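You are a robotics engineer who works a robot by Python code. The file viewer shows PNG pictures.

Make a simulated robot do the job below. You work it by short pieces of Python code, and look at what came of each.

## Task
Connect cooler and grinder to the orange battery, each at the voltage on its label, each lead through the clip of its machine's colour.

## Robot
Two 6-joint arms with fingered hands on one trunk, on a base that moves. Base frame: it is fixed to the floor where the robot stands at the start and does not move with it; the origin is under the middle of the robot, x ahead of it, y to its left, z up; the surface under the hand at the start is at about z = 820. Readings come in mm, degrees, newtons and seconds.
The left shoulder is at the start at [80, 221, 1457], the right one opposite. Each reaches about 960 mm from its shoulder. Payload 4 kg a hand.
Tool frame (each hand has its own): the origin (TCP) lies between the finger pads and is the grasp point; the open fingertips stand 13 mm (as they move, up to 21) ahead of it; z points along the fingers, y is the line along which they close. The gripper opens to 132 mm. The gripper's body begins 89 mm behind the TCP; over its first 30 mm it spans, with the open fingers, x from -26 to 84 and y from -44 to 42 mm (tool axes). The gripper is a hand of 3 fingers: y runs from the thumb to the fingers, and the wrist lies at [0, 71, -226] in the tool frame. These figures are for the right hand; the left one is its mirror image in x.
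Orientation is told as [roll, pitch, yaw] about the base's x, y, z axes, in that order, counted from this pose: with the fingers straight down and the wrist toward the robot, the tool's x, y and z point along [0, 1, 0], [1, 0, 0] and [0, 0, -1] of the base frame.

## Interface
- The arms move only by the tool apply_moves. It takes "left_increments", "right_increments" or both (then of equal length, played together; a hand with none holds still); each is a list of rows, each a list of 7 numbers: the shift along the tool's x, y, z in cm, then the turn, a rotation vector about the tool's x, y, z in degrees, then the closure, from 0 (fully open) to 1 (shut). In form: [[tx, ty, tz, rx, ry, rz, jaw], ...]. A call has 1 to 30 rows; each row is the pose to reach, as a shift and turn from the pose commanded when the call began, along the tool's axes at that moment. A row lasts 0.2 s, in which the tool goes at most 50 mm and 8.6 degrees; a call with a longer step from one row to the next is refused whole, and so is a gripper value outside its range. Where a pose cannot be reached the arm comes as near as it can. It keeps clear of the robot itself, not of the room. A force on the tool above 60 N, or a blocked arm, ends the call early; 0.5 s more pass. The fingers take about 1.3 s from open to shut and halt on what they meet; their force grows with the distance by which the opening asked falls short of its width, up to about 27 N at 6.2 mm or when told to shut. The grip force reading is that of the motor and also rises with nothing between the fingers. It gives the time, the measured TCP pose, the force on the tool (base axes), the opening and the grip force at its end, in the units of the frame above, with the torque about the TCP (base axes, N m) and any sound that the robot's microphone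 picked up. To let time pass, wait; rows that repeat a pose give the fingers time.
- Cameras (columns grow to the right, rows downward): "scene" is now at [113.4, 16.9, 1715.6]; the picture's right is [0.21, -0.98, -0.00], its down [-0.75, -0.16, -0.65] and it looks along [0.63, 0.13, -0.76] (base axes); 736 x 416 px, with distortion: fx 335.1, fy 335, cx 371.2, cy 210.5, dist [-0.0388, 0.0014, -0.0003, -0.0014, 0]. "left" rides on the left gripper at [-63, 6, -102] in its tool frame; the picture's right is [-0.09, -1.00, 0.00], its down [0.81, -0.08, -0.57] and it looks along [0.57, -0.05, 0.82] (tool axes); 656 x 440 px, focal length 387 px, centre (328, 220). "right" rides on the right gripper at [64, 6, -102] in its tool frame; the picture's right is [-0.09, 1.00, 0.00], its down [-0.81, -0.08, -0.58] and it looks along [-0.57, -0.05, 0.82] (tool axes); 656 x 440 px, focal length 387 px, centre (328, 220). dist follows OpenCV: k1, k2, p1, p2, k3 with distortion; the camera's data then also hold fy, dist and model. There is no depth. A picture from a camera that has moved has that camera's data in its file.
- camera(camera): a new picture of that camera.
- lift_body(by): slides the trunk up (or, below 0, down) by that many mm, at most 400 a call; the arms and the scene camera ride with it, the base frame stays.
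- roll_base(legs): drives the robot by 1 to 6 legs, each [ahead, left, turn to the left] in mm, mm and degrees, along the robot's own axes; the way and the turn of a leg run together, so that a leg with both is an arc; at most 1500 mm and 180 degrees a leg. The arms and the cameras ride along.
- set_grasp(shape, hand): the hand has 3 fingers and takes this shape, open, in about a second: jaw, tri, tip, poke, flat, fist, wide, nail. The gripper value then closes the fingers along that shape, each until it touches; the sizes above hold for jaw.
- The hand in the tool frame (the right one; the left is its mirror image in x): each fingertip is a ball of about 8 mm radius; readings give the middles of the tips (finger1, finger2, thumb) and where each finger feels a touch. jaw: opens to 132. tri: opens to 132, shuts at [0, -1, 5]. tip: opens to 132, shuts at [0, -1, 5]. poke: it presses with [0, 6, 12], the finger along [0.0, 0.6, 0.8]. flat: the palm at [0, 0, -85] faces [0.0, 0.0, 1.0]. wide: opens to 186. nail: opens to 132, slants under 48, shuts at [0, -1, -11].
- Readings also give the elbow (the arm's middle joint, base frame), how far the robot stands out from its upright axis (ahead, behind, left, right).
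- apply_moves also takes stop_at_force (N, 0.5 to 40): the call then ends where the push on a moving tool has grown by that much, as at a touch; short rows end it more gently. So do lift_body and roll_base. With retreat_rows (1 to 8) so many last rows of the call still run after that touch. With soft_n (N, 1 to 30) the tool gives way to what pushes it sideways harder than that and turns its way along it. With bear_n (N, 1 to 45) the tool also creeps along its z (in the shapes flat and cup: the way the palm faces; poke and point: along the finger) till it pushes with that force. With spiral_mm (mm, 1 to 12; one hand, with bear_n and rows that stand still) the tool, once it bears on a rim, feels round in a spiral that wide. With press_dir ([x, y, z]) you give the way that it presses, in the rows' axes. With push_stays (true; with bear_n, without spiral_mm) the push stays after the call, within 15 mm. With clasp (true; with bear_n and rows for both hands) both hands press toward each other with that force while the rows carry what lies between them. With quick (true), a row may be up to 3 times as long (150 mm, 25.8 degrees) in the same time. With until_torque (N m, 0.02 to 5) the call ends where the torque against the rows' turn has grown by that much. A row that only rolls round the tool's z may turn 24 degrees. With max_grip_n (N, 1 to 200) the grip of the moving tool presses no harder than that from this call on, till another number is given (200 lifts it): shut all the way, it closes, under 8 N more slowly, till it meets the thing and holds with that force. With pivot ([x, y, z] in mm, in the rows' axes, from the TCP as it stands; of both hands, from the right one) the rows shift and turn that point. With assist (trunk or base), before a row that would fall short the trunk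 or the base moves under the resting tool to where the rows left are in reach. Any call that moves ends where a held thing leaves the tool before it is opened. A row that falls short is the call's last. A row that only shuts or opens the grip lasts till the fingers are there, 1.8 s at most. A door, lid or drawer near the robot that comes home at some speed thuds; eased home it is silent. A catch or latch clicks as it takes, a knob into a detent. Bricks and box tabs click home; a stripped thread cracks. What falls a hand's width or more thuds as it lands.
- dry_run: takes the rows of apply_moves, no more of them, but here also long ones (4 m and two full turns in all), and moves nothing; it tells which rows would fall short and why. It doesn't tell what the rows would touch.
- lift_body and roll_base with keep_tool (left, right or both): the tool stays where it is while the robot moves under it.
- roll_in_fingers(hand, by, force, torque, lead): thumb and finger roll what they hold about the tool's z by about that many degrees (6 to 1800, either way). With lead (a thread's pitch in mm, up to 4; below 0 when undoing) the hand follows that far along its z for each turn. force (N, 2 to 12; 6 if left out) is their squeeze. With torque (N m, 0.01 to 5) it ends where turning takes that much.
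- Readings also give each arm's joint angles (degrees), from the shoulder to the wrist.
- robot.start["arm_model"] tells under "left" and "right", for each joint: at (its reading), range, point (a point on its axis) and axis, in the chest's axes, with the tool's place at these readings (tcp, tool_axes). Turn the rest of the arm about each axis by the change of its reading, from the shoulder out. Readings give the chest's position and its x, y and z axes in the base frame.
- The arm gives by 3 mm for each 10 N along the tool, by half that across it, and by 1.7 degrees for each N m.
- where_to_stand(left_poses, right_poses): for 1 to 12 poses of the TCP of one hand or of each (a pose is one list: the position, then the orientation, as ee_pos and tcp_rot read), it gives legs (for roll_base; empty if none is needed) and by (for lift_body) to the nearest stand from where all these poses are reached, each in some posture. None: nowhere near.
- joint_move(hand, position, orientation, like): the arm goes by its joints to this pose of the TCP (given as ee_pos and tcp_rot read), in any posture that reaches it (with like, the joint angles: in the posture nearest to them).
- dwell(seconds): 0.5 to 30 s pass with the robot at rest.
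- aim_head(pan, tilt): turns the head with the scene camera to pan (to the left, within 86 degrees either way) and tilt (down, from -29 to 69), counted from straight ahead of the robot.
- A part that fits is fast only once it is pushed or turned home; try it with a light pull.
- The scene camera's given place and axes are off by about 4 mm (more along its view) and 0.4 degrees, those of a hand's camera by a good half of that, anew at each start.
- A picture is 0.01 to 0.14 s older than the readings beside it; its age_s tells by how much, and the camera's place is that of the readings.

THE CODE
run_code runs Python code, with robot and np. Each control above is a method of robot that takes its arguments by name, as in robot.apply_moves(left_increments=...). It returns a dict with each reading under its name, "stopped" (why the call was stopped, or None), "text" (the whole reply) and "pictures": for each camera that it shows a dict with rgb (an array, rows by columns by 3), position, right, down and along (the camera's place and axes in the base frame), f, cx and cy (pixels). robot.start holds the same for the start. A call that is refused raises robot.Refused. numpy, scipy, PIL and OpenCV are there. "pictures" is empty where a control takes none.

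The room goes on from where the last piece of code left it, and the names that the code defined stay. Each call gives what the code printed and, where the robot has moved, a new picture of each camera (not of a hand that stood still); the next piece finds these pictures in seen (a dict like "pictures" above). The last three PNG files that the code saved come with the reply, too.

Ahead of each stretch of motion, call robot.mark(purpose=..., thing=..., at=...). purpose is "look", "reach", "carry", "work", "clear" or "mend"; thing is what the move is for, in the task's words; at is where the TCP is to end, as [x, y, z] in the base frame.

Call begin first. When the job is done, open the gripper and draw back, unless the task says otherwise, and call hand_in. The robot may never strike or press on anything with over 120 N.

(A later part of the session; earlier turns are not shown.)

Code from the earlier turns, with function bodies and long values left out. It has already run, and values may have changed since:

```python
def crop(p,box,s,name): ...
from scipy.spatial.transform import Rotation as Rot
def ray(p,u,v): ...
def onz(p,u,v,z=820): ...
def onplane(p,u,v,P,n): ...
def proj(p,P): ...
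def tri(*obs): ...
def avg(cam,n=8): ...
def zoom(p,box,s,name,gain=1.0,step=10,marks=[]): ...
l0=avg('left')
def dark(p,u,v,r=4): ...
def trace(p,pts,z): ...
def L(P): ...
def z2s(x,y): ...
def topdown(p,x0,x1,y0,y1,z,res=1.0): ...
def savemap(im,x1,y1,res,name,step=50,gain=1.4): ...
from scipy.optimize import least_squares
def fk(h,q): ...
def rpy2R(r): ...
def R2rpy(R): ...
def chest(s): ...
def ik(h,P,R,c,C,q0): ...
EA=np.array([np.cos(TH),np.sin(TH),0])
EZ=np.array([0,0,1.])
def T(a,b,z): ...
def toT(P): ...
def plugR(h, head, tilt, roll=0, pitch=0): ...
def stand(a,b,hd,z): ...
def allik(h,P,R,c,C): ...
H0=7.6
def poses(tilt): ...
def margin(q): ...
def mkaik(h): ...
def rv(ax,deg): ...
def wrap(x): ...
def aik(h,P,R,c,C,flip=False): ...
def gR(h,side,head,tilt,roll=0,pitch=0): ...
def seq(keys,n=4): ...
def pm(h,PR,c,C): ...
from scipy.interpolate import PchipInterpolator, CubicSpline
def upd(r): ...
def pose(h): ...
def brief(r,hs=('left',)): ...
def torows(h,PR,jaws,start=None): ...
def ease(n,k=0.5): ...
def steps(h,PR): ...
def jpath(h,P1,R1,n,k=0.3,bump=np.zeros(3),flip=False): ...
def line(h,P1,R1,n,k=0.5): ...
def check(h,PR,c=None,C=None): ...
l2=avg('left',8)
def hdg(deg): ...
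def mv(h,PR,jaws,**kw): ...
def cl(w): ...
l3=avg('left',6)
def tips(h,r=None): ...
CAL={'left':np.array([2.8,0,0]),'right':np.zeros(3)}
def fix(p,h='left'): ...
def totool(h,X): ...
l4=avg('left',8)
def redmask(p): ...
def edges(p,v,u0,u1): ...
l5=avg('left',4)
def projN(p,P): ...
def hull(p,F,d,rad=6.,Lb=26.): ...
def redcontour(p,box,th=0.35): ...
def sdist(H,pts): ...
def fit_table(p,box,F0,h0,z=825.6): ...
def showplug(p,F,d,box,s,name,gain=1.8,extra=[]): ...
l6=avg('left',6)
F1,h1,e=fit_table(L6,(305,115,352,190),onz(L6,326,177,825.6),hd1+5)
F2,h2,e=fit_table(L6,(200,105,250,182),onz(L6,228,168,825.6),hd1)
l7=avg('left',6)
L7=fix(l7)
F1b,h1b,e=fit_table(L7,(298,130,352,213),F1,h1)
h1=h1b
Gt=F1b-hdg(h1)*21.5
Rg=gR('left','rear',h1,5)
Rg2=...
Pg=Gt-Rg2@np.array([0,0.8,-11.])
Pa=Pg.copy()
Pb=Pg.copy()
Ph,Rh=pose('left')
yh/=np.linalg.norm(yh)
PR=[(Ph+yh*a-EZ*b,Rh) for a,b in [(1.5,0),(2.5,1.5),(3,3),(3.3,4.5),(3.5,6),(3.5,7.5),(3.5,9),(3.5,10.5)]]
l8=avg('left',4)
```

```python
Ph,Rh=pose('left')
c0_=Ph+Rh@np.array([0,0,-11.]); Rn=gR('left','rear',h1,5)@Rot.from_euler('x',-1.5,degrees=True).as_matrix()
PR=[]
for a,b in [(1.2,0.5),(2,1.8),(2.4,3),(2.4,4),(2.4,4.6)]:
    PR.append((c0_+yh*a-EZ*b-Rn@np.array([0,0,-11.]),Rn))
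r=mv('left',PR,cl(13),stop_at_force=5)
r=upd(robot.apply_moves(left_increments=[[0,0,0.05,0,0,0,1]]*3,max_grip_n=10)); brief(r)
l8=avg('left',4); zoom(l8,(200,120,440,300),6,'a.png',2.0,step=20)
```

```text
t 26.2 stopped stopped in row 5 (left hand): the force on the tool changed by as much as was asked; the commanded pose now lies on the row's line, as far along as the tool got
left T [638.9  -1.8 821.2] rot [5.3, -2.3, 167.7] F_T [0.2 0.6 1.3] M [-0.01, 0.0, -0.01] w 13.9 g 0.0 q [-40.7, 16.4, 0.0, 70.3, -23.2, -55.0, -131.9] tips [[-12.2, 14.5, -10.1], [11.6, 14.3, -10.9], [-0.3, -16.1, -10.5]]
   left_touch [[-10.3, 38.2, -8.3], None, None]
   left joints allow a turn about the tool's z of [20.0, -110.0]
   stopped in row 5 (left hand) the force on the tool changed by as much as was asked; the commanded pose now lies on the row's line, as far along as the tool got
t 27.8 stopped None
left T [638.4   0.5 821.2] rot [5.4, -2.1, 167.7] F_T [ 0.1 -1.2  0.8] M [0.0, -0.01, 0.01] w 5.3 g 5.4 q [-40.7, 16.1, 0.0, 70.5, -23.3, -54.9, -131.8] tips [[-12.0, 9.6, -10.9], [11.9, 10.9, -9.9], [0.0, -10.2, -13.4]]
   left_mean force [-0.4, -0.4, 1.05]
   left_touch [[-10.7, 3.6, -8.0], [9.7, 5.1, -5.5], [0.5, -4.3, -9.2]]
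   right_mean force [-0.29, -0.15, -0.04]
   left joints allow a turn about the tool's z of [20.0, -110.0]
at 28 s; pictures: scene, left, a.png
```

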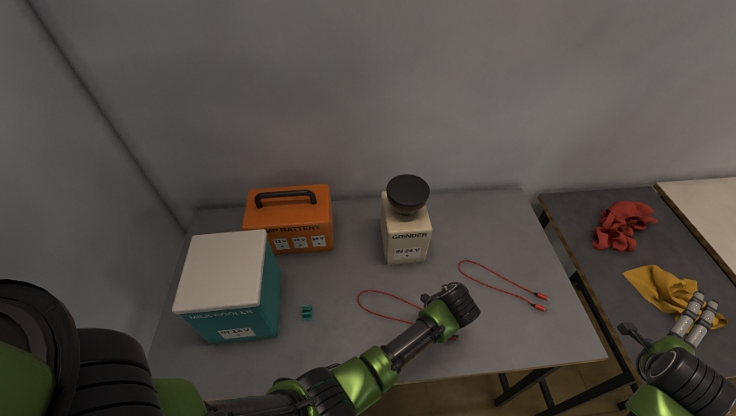

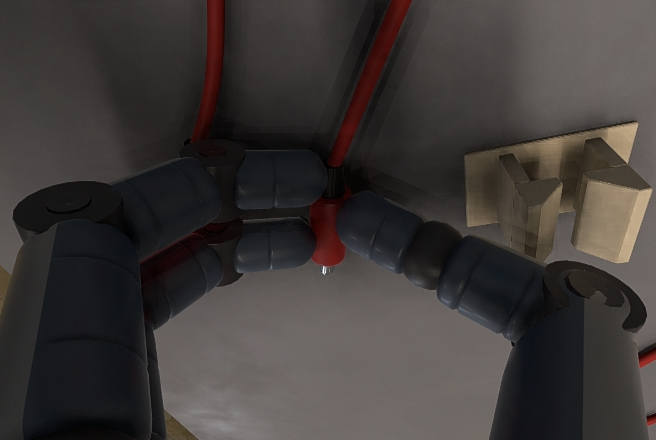

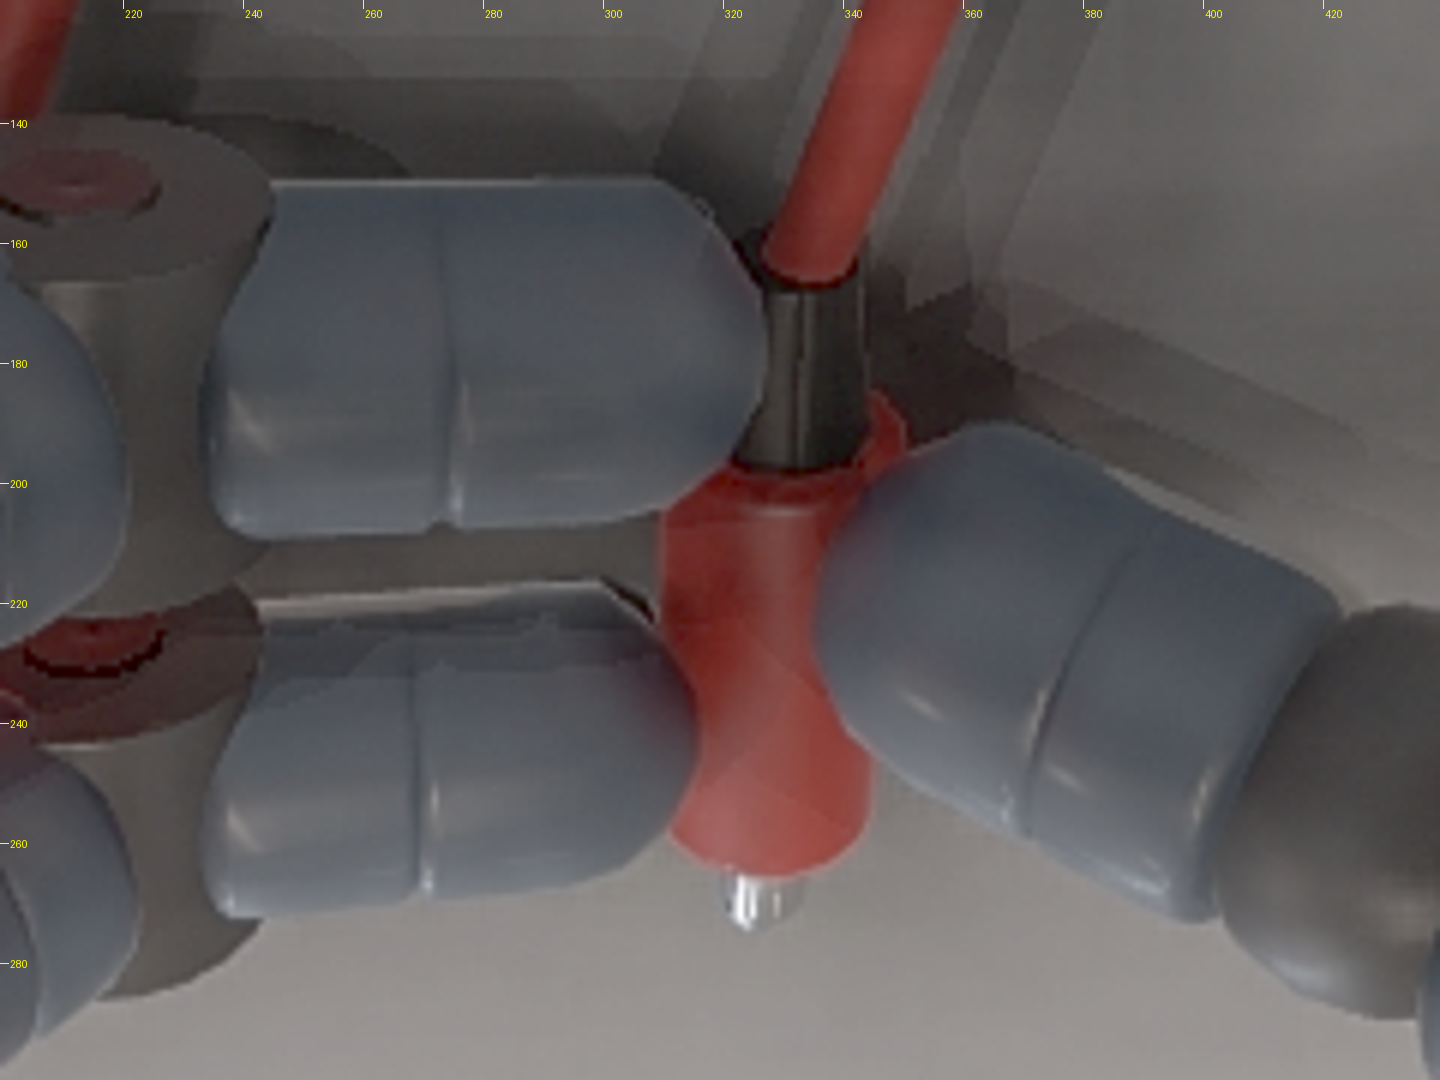

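```python
Ph,Rh=pose('left')
robot.mark(purpose='carry',thing='plug of the long lead to the battery, 24 V',at=[Ph[0],Ph[1],855])
r=mv('left',[(Ph+EZ*z,Rh) for z in (4,11,19,27,34)],1)
l9=avg('left',4); zoom(l9,(200,120,440,300),6,'a.png',2.0,step=20)
```

```text
t 29.9 stopped None
left T [637.2  -0.5 852.8] rot [5.4, -2.1, 167.7] F_T [-1.   0.4  1. ] M [0.01, 0.04, -0.01] w 3.5 g 10.2 q [-40.8, 15.5, 0.0, 76.8, -22.0, -60.2, -134.3] tips [[-12.0, 8.7, -9.9], [11.9, 10.9, -9.9], [0.0, -10.2, -13.4]]
   left_touch [[-8.0, 3.2, -4.3], [7.1, 5.0, -4.4], [1.1, -4.8, -7.0]]
   left joints allow a turn about the tool's z of [20.0, -320.0]
at 30 s; pictures: scene, left, a.png
```

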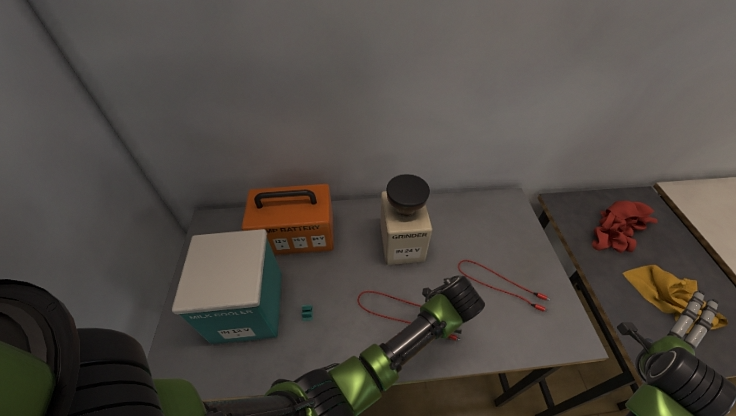

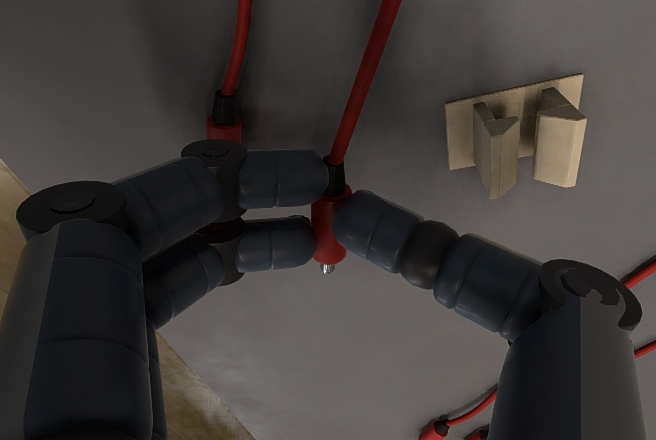

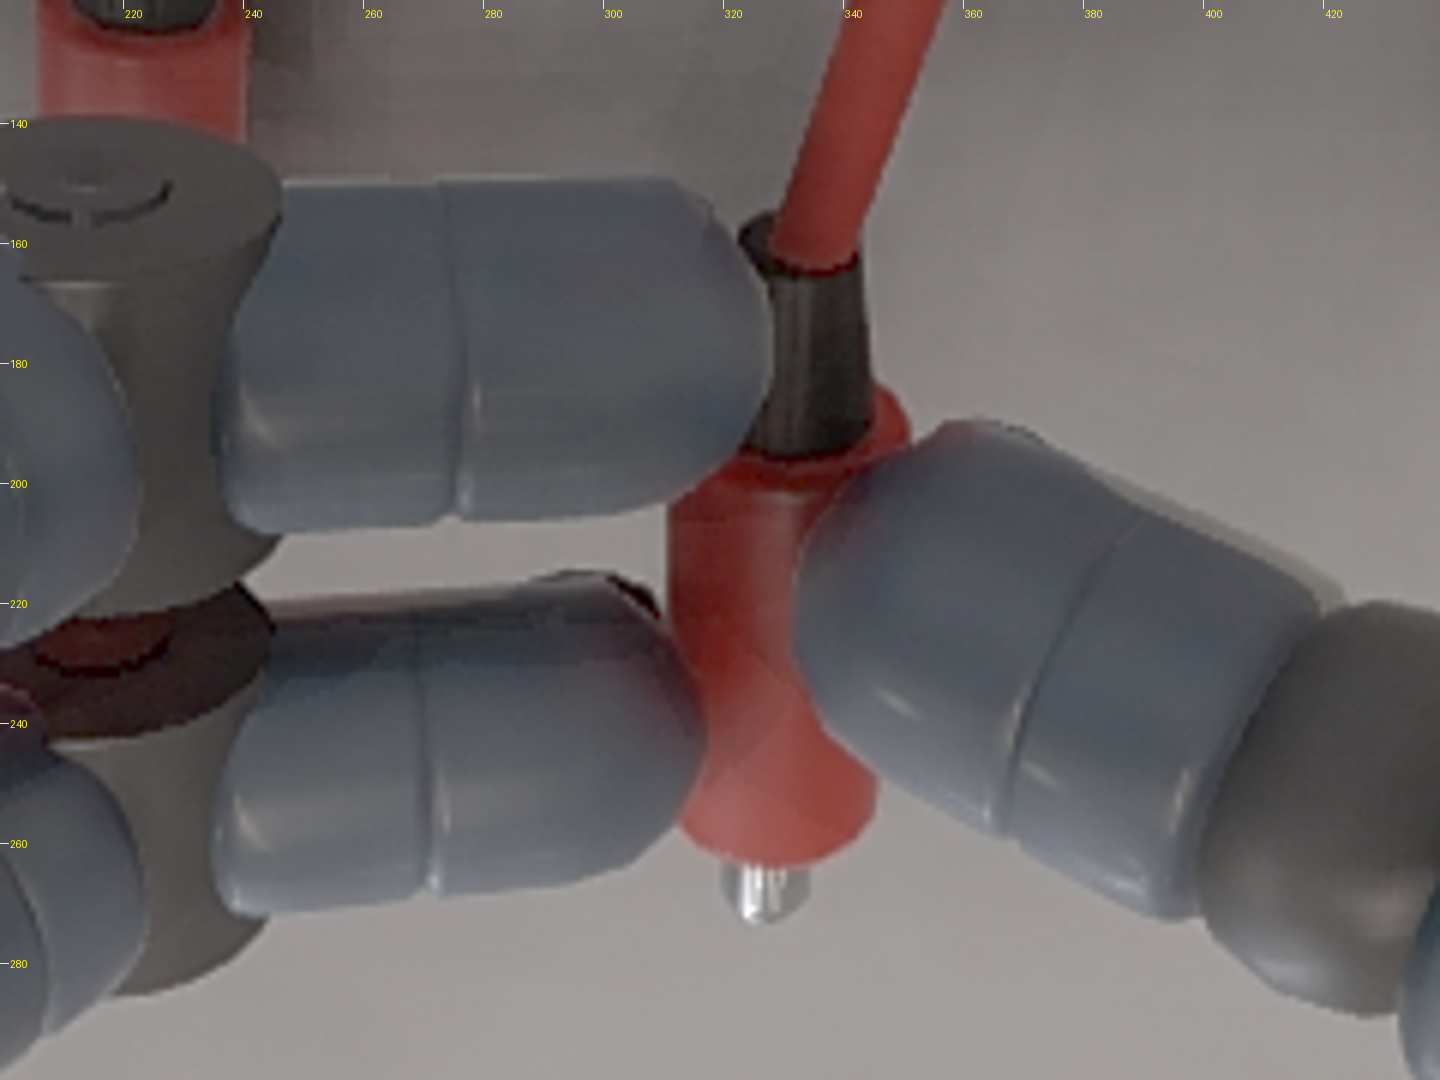

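```python
def camtool(p,h):
    P,R=pose(h); q=dict(p); q['position']=(np.array(p['position'])-P)@R
    for k in('right','down','along'): q[k]=np.array(p[k])@R
    return q
CT={'left':camtool(fix(l9),'left')}; print({k:np.round(CT['left'][k],3).tolist() for k in('position','right','down','along')})
def intool(p,h): q=dict(CT[h]); q['rgb']=p['rgb']; return q
def dirv(yaw,pit,sg=1): return np.array([sg*np.cos(np.radians(yaw))*np.cos(np.radians(pit)),np.sin(np.radians(yaw))*np.cos(np.radians(pit)),np.sin(np.radians(pit))])
def fit_hand(p,h,pts,rear,x0=(21,0,-1,0,5),pri=None):
    q=intool(p,h); sg=1 if h=='left' else -1
    def f(x):
        F=x[:3]; d=dirv(x[3],x[4],sg); r=list(sdist(hull(q,F,d),pts))
        if rear is not None: r+=list(0.7*(proj(q,F-d*36.5)-np.array(rear)))
        r+=[(x[4]-x0[4])/3.,(x[2]-x0[2])/3.]
        return np.array(r)
    x0=np.array(x0,float); x0[0]*=sg
    s=least_squares(f,x0,loss='soft_l1',f_scale=0.5,jac=lambda x:np.stack([(f(x+e)-f(x-e))/(2*e.sum()) for e in np.diag([.05,.05,.05,.1,.1])],1))
    print('fit',np.round(s.x,2).tolist(),'res',np.round(s.fun,1)); return s.x[:3],dirv(s.x[3],s.x[4],sg)
pts=[(310.7,205),(310.8,212),(311,220),(351.3,191),(349,186.5),(345.5,251),(344.5,256),(340,260.5),(334,263),(328,263.7),(321,262.5),(315,259.5)]
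Fh,dh=fit_hand(l9,'left',pts,(332.5,159.5))
showplug(intool(l9,'left'),Fh,dh,(280,140,380,290),7,'a.png',2.0)
```

```text
{'position': [-62.383, 2.789, -103.772], 'right': [-0.091, -0.996, -0.001], 'down': [0.815, -0.074, -0.575], 'along': [0.572, -0.053, 0.818]}
fit [21.83, -5.0, -2.33, -2.96, 5.06] res [-0.2  0.   0.3 -0.2 -0.4  0.2 -0.1  0.1  0.  -0.1 -0.1 -0.2  0.3 -0.2
  0.  -0.4]
at 30 s; pictures: a.png
```

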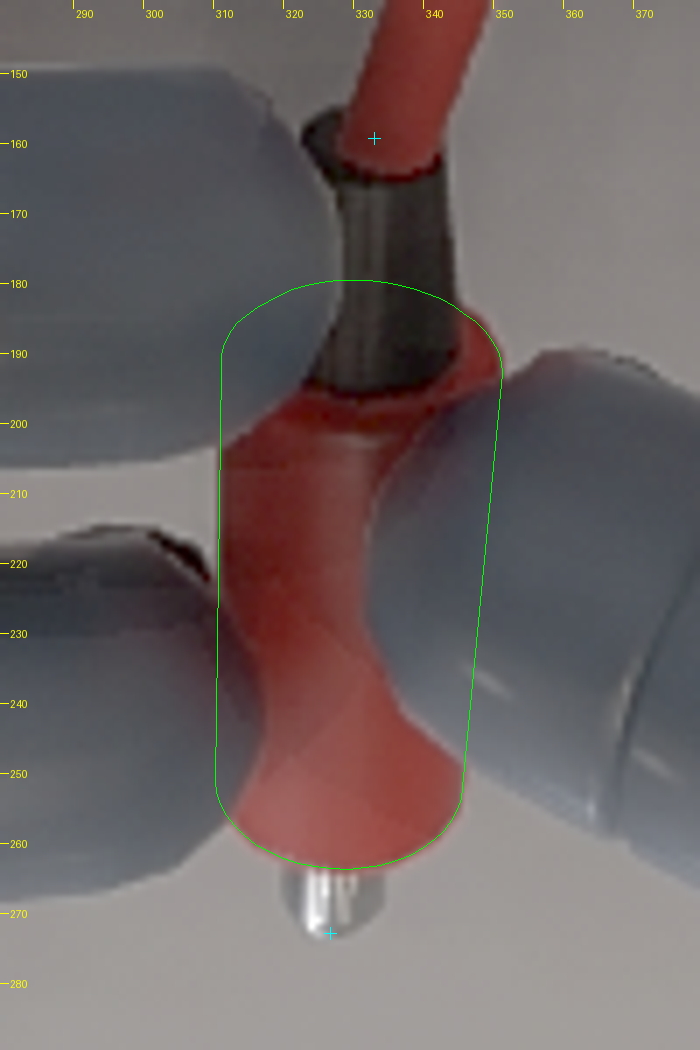

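```python
np.set_printoptions(precision=2,suppress=True)
NOM={'left':dict(position=np.array([-63.3,6,-102.]),right=np.array([-.091,-.996,-.001]),down=np.array([.815,-.074,-.575]),along=np.array([.572,-.053,.818]),f=386.7,cx=328.,cy=220.)}
NOM['right']={k:(v*np.array([-1,1,1]) if k in('position','down','along') else v) for k,v in NOM['left'].items()}; NOM['right']['right']=np.array([-.091,.996,.001])
def tcp_from_cam(p,h):
    n=NOM[h]; A=np.stack([p['right'],p['down'],p['along']],1); B=np.stack([n['right'],n['down'],n['along']],1)
    R=Rot.from_matrix(A@B.T).as_matrix(); return np.array(p['position'])-R@n['position'],R
for nm,p,rd in [('l0',l0,toT([728.0,221.8,987.9])),('l2',l2,[638.9,12,936.2]),('l3',l3,[641.4,-2.4,853.2]),('l4',l4,[641.1,1.6,835.9]),('l5',l5,[644.6,.2,836.6]),('l6',l6,[643.8,1.7,871.6]),('l7',l7,[643.2,-3.5,850.2]),('l8',l8,[638.4,.5,821.2]),('l9',l9,[637.2,-.5,852.8])]:
    P,R=tcp_from_cam(p,'left'); print(nm,toT(P),R2rpy(R),toT(P)-rd)
print(r['pictures'].keys())
for p in (r['pictures']['left'],seen['left'],robot.camera(camera='left')['pictures']['left']): print(toT(tcp_from_cam(p,'left')[0]),p['age_s'])
```

```text
l0 [749.52 123.13 987.79] [ -0.1  -28.62   0.08] [-1.42 -0.44 -0.11]
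l2 [638.92  11.29 937.86] [ 20.23  -0.16 157.74] [ 0.02 -0.71  1.66]
l3 [638.32  -2.59 853.15] [  5.2   -0.08 163.39] [-3.08 -0.19 -0.05]
l4 [641.64   1.9  837.39] [  5.16  -0.16 163.79] [0.54 0.3  1.49]
l5 [642.69  -1.4  838.16] [  5.12   0.07 163.78] [-1.91 -1.6   1.56]
l6 [642.09  -0.18 872.08] [  5.15  -0.14 163.86] [-1.71 -1.88  0.48]
l7 [642.22  -3.38 850.59] [  5.    -0.13 168.19] [-0.98  0.12  0.39]
l8 [639.11  -0.45 821.41] [  5.37  -2.15 167.74] [ 0.71 -0.95  0.21]
l9 [637.39  -1.61 854.66] [  5.4   -2.08 167.71] [ 0.19 -1.11  1.86]
dict_keys([])
Traceback (most recent call last):
  File "code33", line 11, in <module>
    for p in (r['pictures']['left'],seen['left'],robot.camera(camera='left')['pictures']['left']): print(toT(tcp_from_cam(p,'left')[0]),p['age_s'])
              ~~~~~~~~~~~~~^^^^^^^^
KeyError: 'left'
at 30 s; pictures: none, as the robot has not moved
```

```python
np.set_printoptions(precision=1,suppress=True)
CAL['left']=np.zeros(3); CT=dict(NOM)
Fh,dh=fit_hand(l9,'left',pts,(332.5,159.5))
def best(h,p=None):
    p=p or robot.camera(camera=h)['pictures'][h]
    P,R=tcp_from_cam(p,h); P2,R2=pose(h); return (P+P2)/2,Rot.from_matrix([R,R2]).mean().as_matrix()
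def alignR(h,d,head,roll=0,pitch=0):
    # tool orientation that points the held plug (tool direction d) along heading, hand upright but for roll; pitch>0 lifts the pin
    up=np.array([0,0,-1.]); up=up-d*(up@d); up/=np.linalg.norm(up); A=np.stack([d,np.cross(up,d),up],1)
    return Rot.from_euler('xyz',[roll,-pitch,head],degrees=True).as_matrix()@A.T
from scipy.spatial.transform import RotationSpline
def spath(h,keys,vmax=32,wmax=7,k=0.45,start=None):
    A=[start or pose(h)]+list(keys); Ps=np.array([a[0] for a in A]); Rs=Rot.from_matrix([a[1] for a in A])
    d=np.maximum(np.linalg.norm(np.diff(Ps,axis=0),axis=1)/vmax,np.degrees((Rs[:-1].inv()*Rs[1:]).magnitude())/wmax); t=np.r_[0,np.cumsum(np.maximum(d,.3))]
    n=int(np.ceil(t[-1]*(1+k/2))); s=np.clip(ease(n,k)*t[-1],0,t[-1])
    cs=PchipInterpolator(t,Ps); rs=RotationSpline(t,Rs)
    return [(cs(x),rs(x).as_matrix()) for x in s]
Rin=alignR('left',dh,H0,0,1.5)
def tcp_for_tip(tip,R): return tip-R@(Fh+dh*10.5)
S24=T(897.6,349.5,871.9)
keys=[(T(685,28,888),alignR('left',dh,H0-86)),(T(735,130,905),alignR('left',dh,H0-50)),(T(768,250,900),alignR('left',dh,H0-20)),(T(805,335,882),alignR('left',dh,H0-4)),(tcp_for_tip(S24-EA*22,Rin),Rin)]
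PR=spath('left',keys,vmax=28,wmax=6.5); print(len(PR)); check('left',PR)
d=robot.dry_run(left_increments=torows('left',PR,1))['text']; print(d)
if 'short' not in d:
    robot.mark(purpose='carry',thing='plug of the long lead to the battery, 24 V',at=list(PR[-1][0]))
    r=mv('left',PR,1); cmd={'left':PR[-1]}
```

```text
fit [20.73, -1.73, -0.75, -2.95, 5.35] res [-0.1  0.1  0.4 -0.1 -0.3  0.2 -0.   0.1  0.1 -0.  -0.  -0.1  0.4 -0.2
  0.1  0.1]
23
steps [26.8  6.5] margins [40, 43, 46, 47, 44, 42, 39, 36, 32, 29, 26, 23, 21, 18, 16, 15, 13, 13, 13, 14, 15, 17, 18] qend [ -2.1  21.3   0.   70.1 -40.5 -96.7 -74. ]
every row is in reach
left fingertips at the last pose, as now bent (base frame): [[779.0, 447.0, 880.0], [803.0, 447.0, 883.0], [789.0, 467.0, 885.0]]
t 35.0 stopped None
left T [846.1 350.2 872.2] rot [7.2, 0.7, -85.5] F_T [-0.3 -0.2 -1.7] M [0.03, -0.04, 0.02] w 3.9 g 9.9 q [-2.2, 20.2, 0.0, 72.6, -41.1, -97.4, -74.7] tips [[-12.5, 9.2, -10.9], [11.9, 9.7, -10.1], [0.0, -10.2, -13.4]]
   left_touch [[-7.0, 4.2, -3.6], [6.5, 5.0, -3.7], [1.0, -5.0, -8.4]]
   left joints allow a turn about the tool's z of [90.0, -40.0]
at 35 s; pictures: scene, left
```

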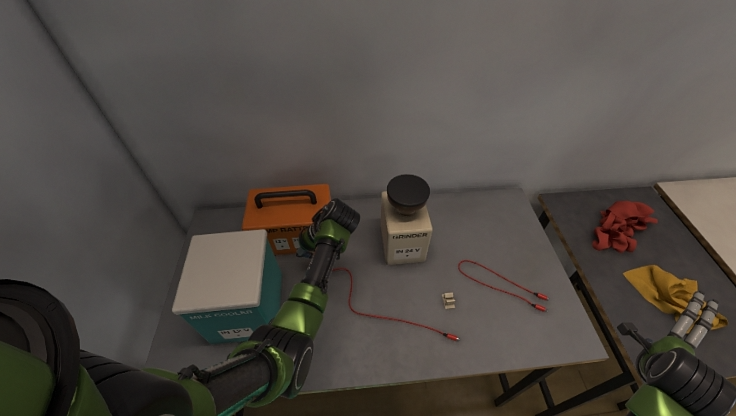

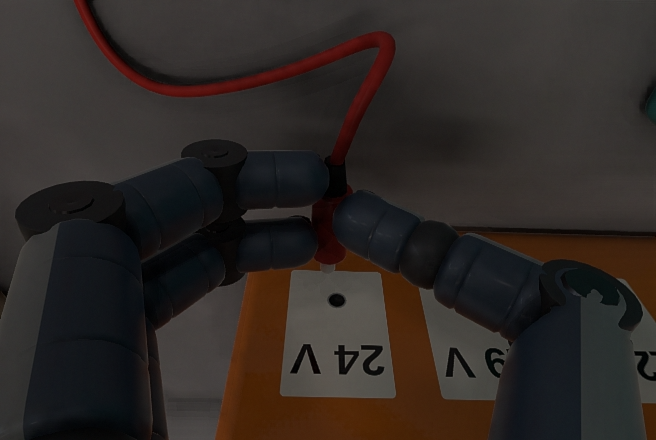

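```python
la=avg('left',10)
zoom(la,(260,140,420,410),4.5,'a.png',2.2)
zoom(la,(305,245,360,315),16,'b.png',2.2,step=5)
zoom(la,(400,260,656,420),5,'c.png',2.2)
```

```text
at 35 s; pictures: a.png, b.png, c.png
```

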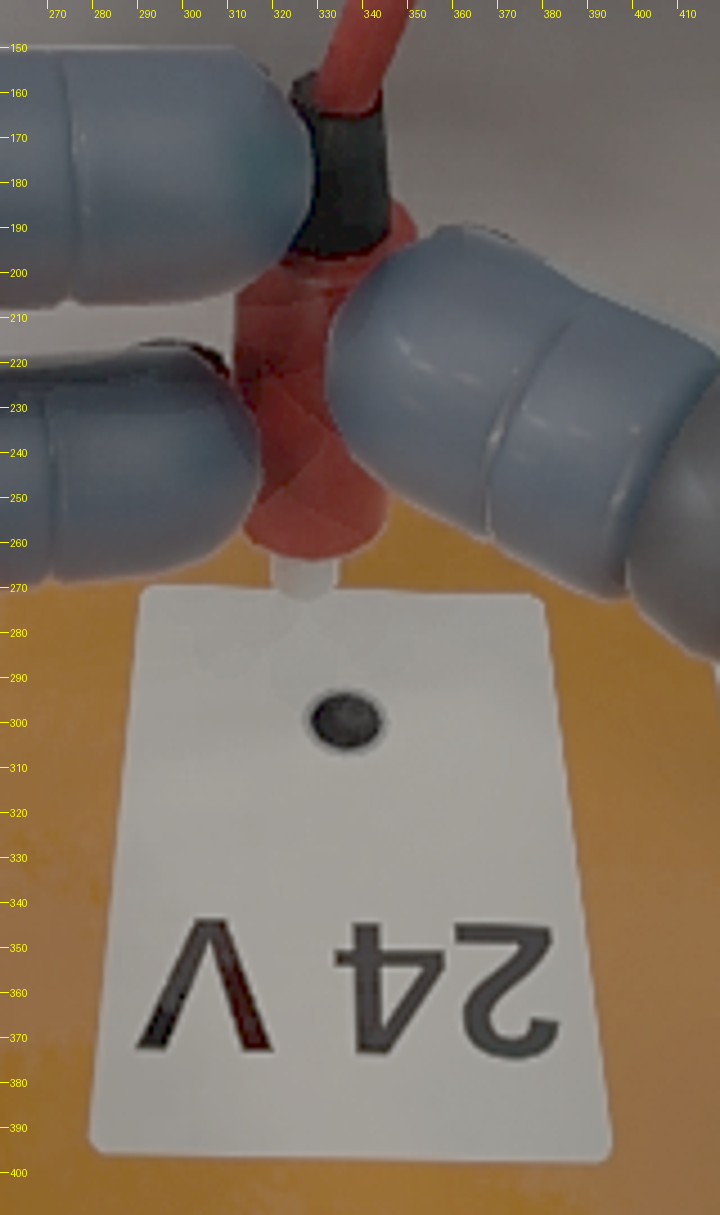

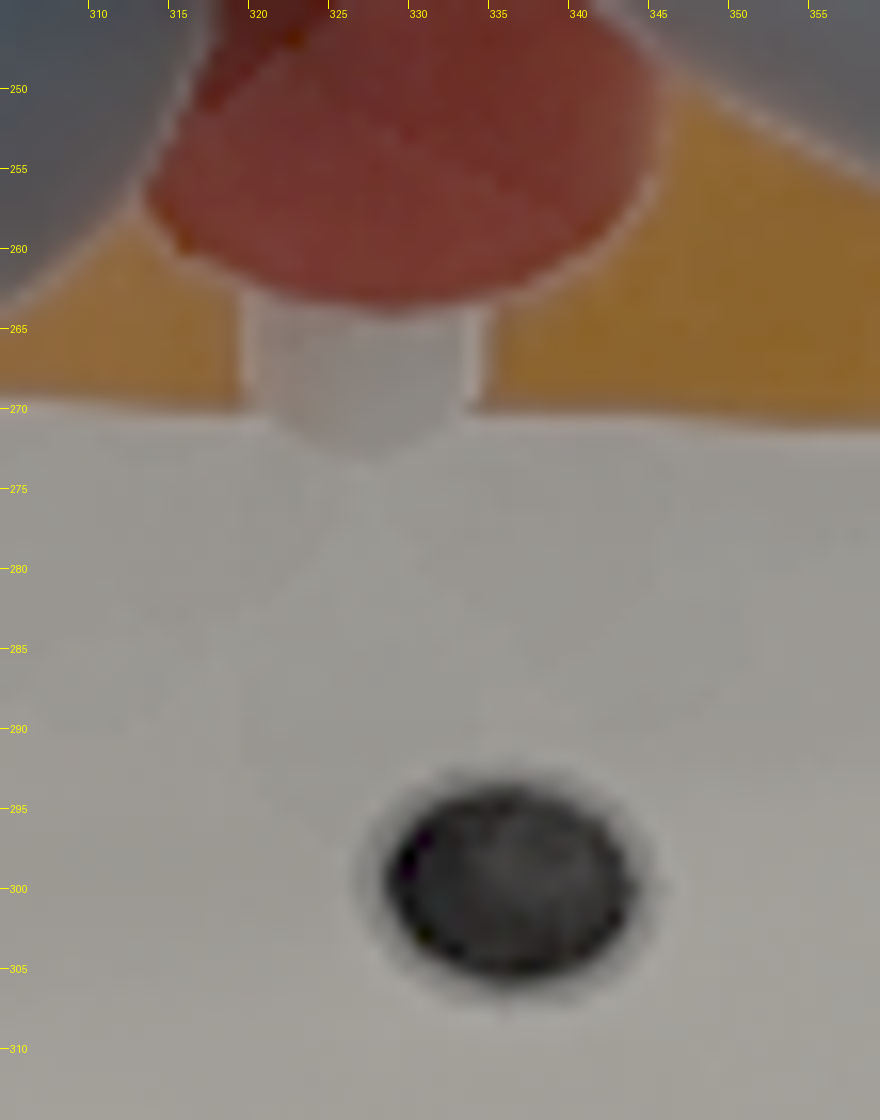

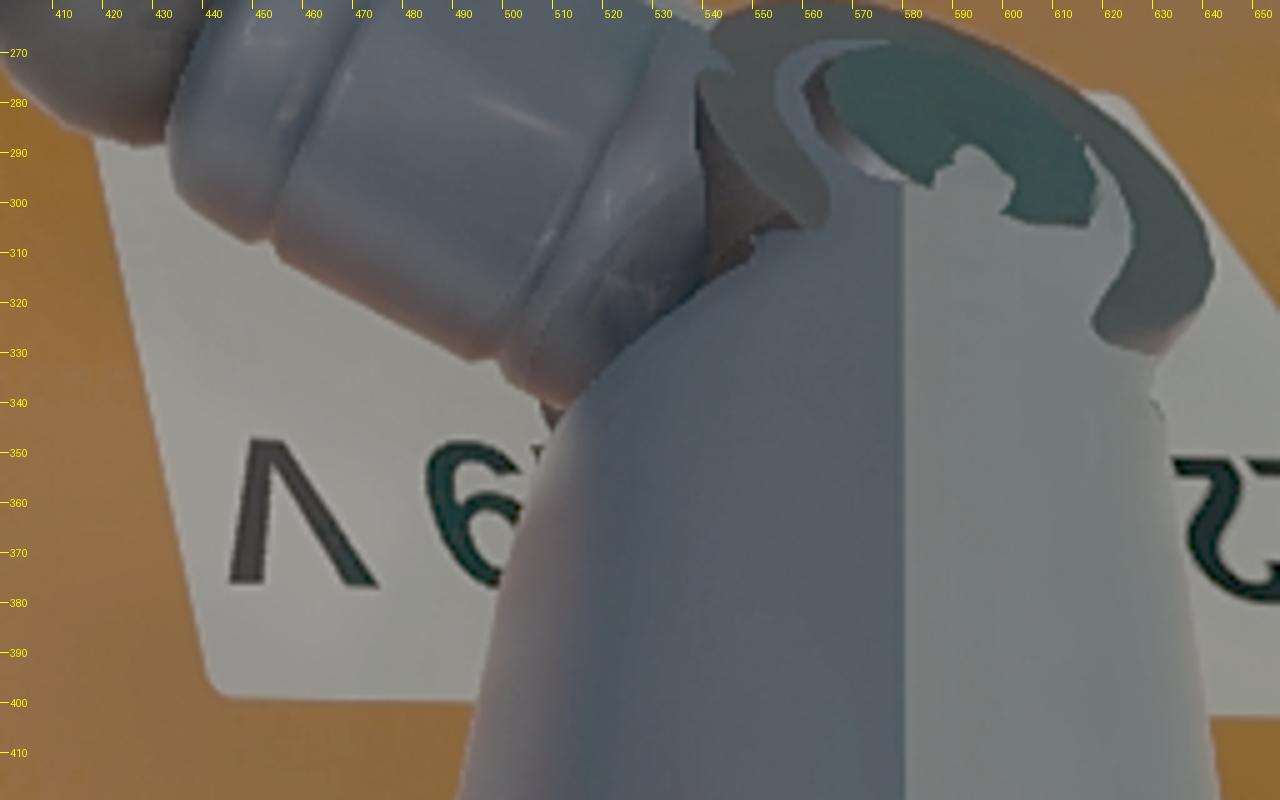

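```python
np.set_printoptions(precision=2,suppress=True)
def worldcam(p,h,P,R):
    n=NOM[h]; q=dict(n); q['rgb']=p['rgb']; q['position']=P+R@n['position']
    for k in('right','down','along'): q[k]=R@n[k]
    return q
Pb,Rb=best('left',la); Pb=(2*Pb+cmd['left'][0])/3; W=worldcam(la,'left',Pb,Rb)
print('tcp',toT(Pb),toT(cmd['left'][0]),'tip',toT(Pb+Rb@(Fh+dh*10.5)),'dir',toT(Rb@dh))
for a in (895,897.6,900):
    X=toT(np.array([onplane(W,*q,EA*a,EA) for q in [(336.3,299.7),(290.5,269.5),(380.5,271.5),(395.7,397.8),(278.8,395.5),(441,399),(306,343.7),(452.5,347.3),(328.6,299.7),(344,299.7)]]))
    print(a,'hole',X[0],'corners',X[1:5,1:].round(1).tolist(),'spacing',X[5]-X[4],X[7]-X[6],'dia',X[9,1]-X[8,1])
print('bottom edge',[toT(onz(W,*q,820)) for q in [(460,230),(650,237)]])
```

```text
tcp [844.87 349.72 871.51] [844.55 348.84 868.4 ] tip [875.89 350.29 875.21] dir [ 1.   -0.    0.03]
895 hole [895.   354.74 872.89] corners [[335.6, 857.9], [373.8, 857.9], [373.4, 910.9], [335.6, 910.7]] spacing [ 0.   52.56  0.37] [ 0.   52.8   0.38] dia 6.101259956801982
897.6 hole [897.6  354.91 870.99] corners [[335.4, 855.7], [374.4, 855.7], [373.9, 909.8], [335.3, 909.6]] spacing [ 0.   53.65  0.38] [ 0.   53.89  0.39] dia 6.2271675715114725
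900 hole [900.   355.06 869.24] corners [[335.2, 853.7], [374.9, 853.6], [374.4, 908.8], [335.1, 908.6]] spacing [ 0.   54.65  0.38] [ 0.   54.89  0.39] dia 6.343389985089345
bottom edge [array([905.19, 420.44, 820.  ]), array([906.69, 522.2 , 820.  ])]
at 35 s; pictures: none, as the robot has not moved
```

```python
def rel(h,dT,n=3,k=0.5,R1=None):
    P,R=pose(h); return line(h,P+T(*dT),R if R1 is None else R1,n,k)
robot.mark(purpose='carry',thing='plug of the long lead to the battery, 24 V',at=list(pose('left')[0]+T(23,4.9,-7.4)))
P,R=pose('left')
r=mv('left',[(P+T(*d),R) for d in [(6,2.5,-3.5),(14,4.5,-6.8),(20,4.9,-7.4),(22.5,4.9,-7.4)]],1,stop_at_force=3)
lb=avg('left',10)
zoom(lb,(260,200,420,410),5,'a.png',2.2)
zoom(lb,(305,245,360,300),16,'b.png',2.2,step=5)
```

```text
t 36.7 stopped None
left T [869.26 354.04 863.4 ] rot [7.2, 0.7, -85.5] F_T [-0.1   0.01  0.  ] M [-0.01, -0.01, -0.03] w 3.9 g 10.0 q [-1.0, 24.1, 0.0, 65.2, -41.0, -93.9, -73.4] tips [[-12.5, 9.2, -10.9], [11.9, 9.7, -10.1], [0.0, -10.2, -13.4]]
   left_touch [[-6.8, 4.7, -3.7], [7.6, 4.9, -4.3], [0.6, -5.4, -7.8]]
   left joints allow a turn about the tool's z of [90.0, -70.0]
at 37 s; pictures: scene, left, a.png, b.png
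```

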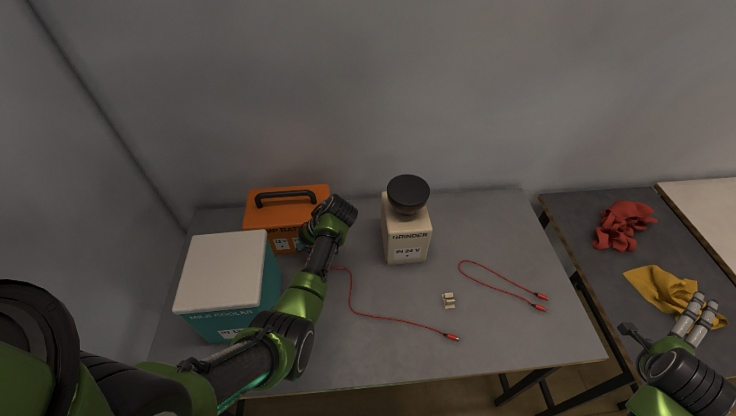

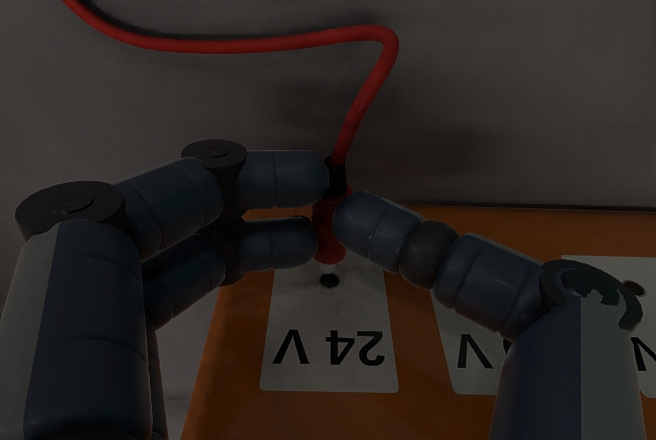

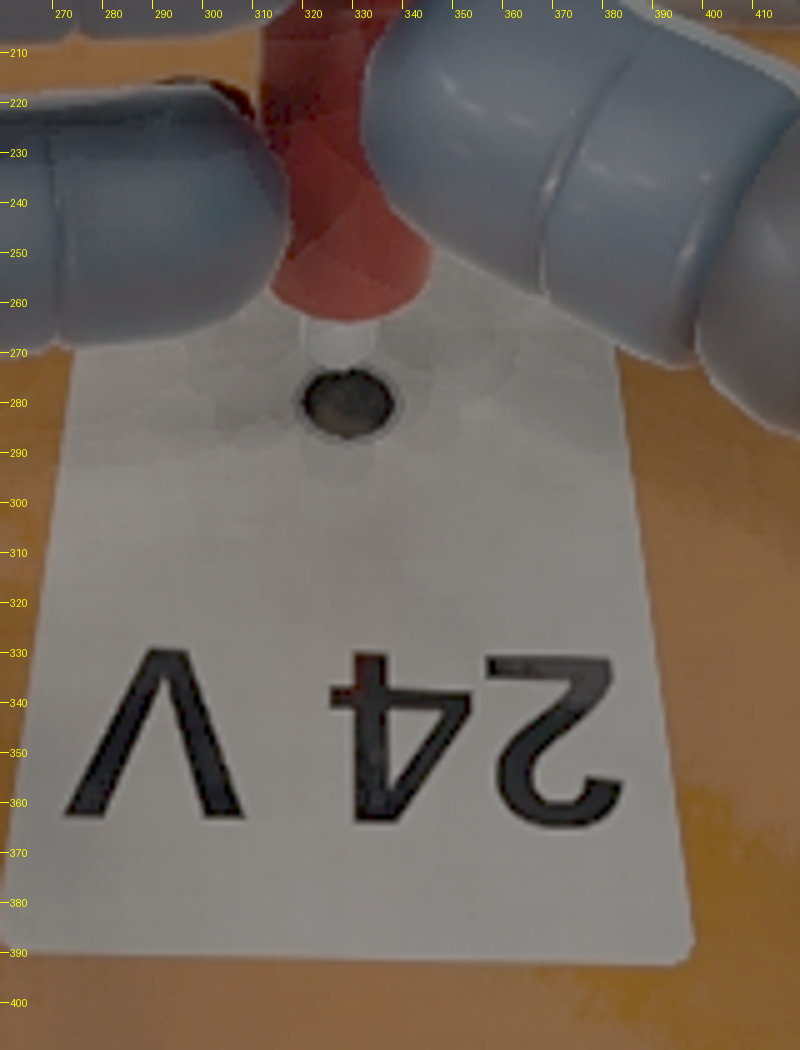

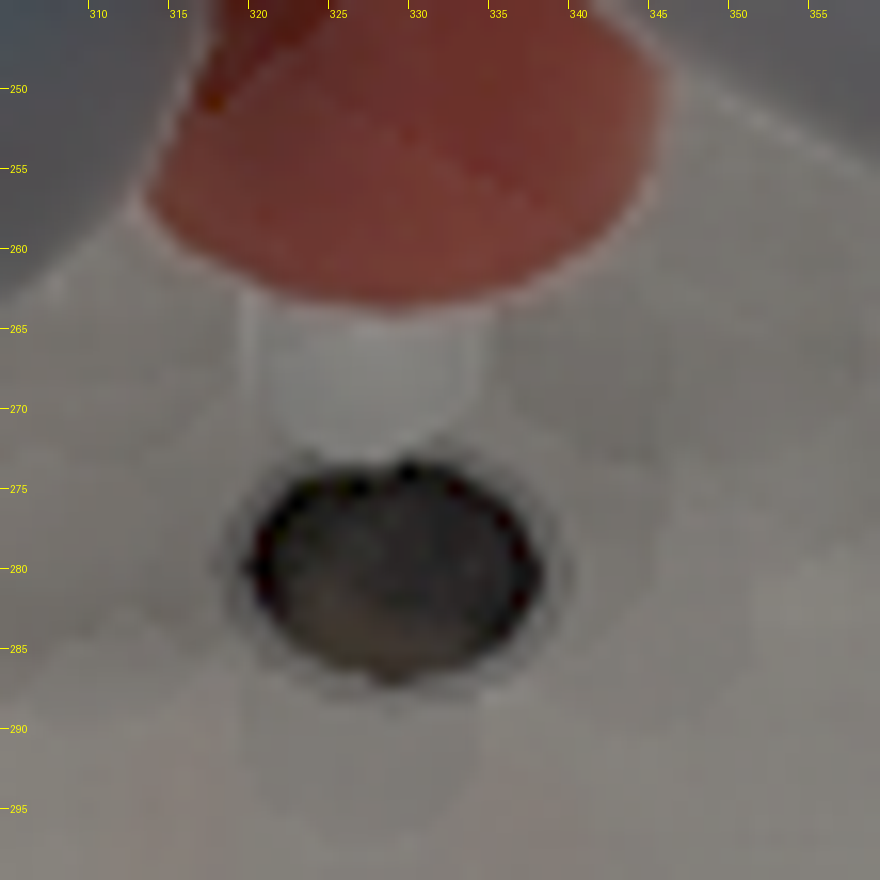

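```python
Pb,Rb=best('left',lb); W=worldcam(lb,'left',Pb,Rb); tip=toT(Pb+Rb@(Fh+dh*10.5)); print('tip',tip,proj(W,Pb+Rb@(Fh+dh*10.5)))
print('12V hole px',dark(lb,635,289,12))
for a in (900,902,904):
    X=toT(np.array([onplane(W,*q,EA*a,EA) for q in [(329.2,280),(398.8,392.4),(258.8,390),dark(lb,635,289,12)]]))
    print(a,X[0]-tip,'w',X[1,1]-X[2,1],'sp',(X[3]-X[0])/2)
```

```text
tip [899.41 354.72 868.05] [326.7 272.7]
12V hole px (np.float64(631.7493787349861), np.float64(290.9479000256395))
900 [0.59 0.9  2.8 ] w 38.96968572480324 sp [ 0.   54.02  0.95]
902 [2.59 0.98 1.19] w 39.69470769303456 sp [ 0.   55.03  0.97]
904 [ 4.59  1.07 -0.42] w 40.41972966126582 sp [ 0.   56.03  0.99]
at 37 s; pictures: none, as the robot has not moved
```

```python
P,R=pose('left'); a_start=toT(P)[0]
robot.mark(purpose='work',thing='plug into the battery, 24 V socket',at=list(P+T(15,1,0)))
r=mv('left',[(P+T(a,1,0.2),R) for a in (1.5,4,6,8,10,12,14,16,18)],1,stop_at_force=7)
lc=avg('left',6)
zoom(lc,(260,140,420,340),6,'a.png',2.2)
print(toT(tcp_from_cam(lc,'left')[0]))
```

```text
t 38.8 stopped stopped in row 8 (left hand): the force on the tool changed by as much as was asked; the commanded pose now lies on the row's line, as far along as the tool got
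left T [877.67 355.04 862.8 ] rot [7.3, 0.7, -85.5] F_T [-1.05  0.44  0.4 ] M [0.02, 0.02, 0.01] w 3.1 g 9.6 q [-0.6, 25.7, 0.0, 63.1, -41.0, -93.2, -73.2] tips [[-12.7, 6.8, -12.6], [12.4, 10.0, -11.6], [0.0, -10.2, -13.4]]
   left_touch [[-6.9, 0.4, -6.7], [6.2, 4.6, -3.7], [5.3, -6.5, -4.0]]
   left joints allow a turn about the tool's z of [90.0, -250.0]
   stopped in row 8 (left hand) the force on the tool changed by as much as was asked; the commanded pose now lies on the row's line, as far along as the tool got
[875.9  355.89 867.06]
at 39 s; pictures: scene, left, a.png
```

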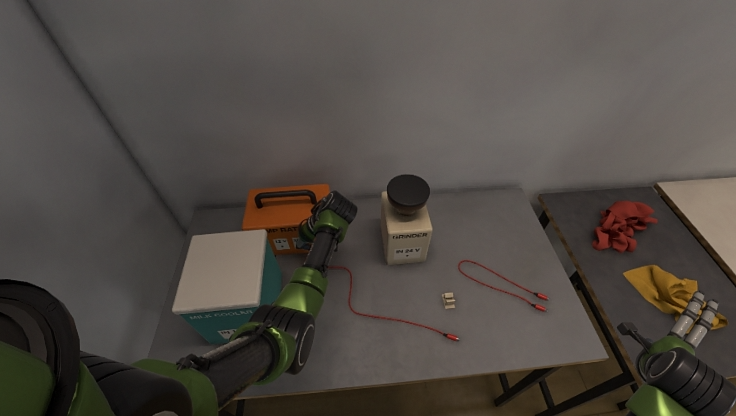

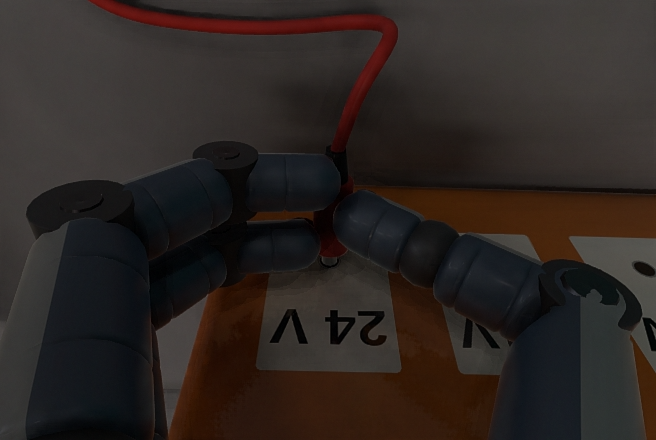

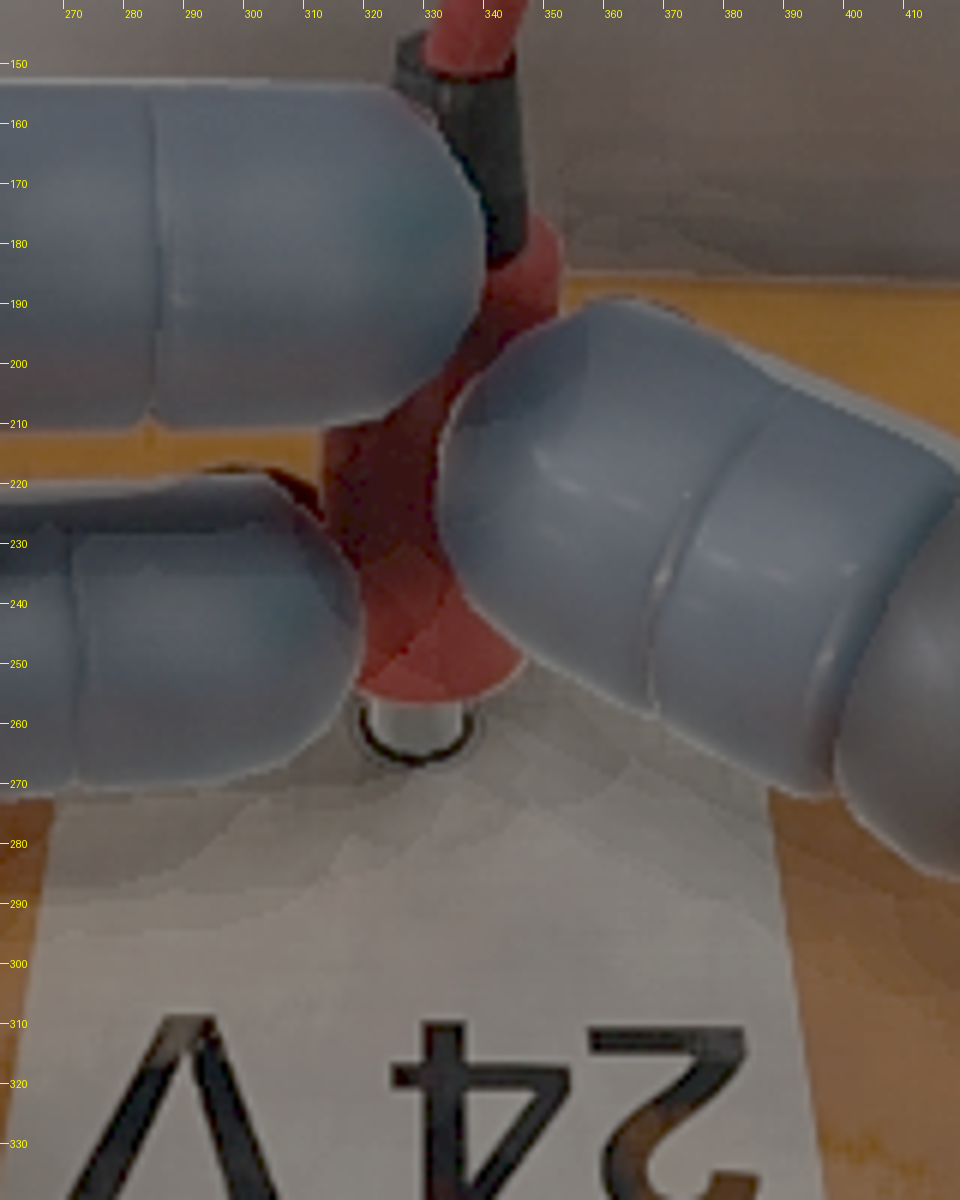

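```python
r=upd(robot.apply_moves(left_increments=[[0,0,0,0,0,0,1]]*3,max_grip_n=20)); brief(r)
ld=avg('left',6)
zoom(ld,(260,130,420,300),7,'a.png',2.2)
```

```text
t 39.9 stopped None
left T [877.59 355.25 863.  ] rot [7.3, 0.7, -85.5] F_T [-0.48  0.17  1.  ] M [-0.01, -0.01, 0.04] w 0.8 g 17.6 q [-0.6, 25.6, 0.0, 63.1, -41.0, -93.2, -73.2] tips [[-11.7, 0.9, -14.1], [12.4, 10.0, -11.6], [0.2, -9.5, -12.5]]
   left_mean force [-1.0, 0.39, 1.41]
   left_touch [None, [7.4, 4.9, -3.0], [6.0, -6.0, -2.9]]
   right_mean force [0.0, 0.2, 0.08]
   left joints allow a turn about the tool's z of [90.0, -250.0]
at 40 s; pictures: scene, a.png
```

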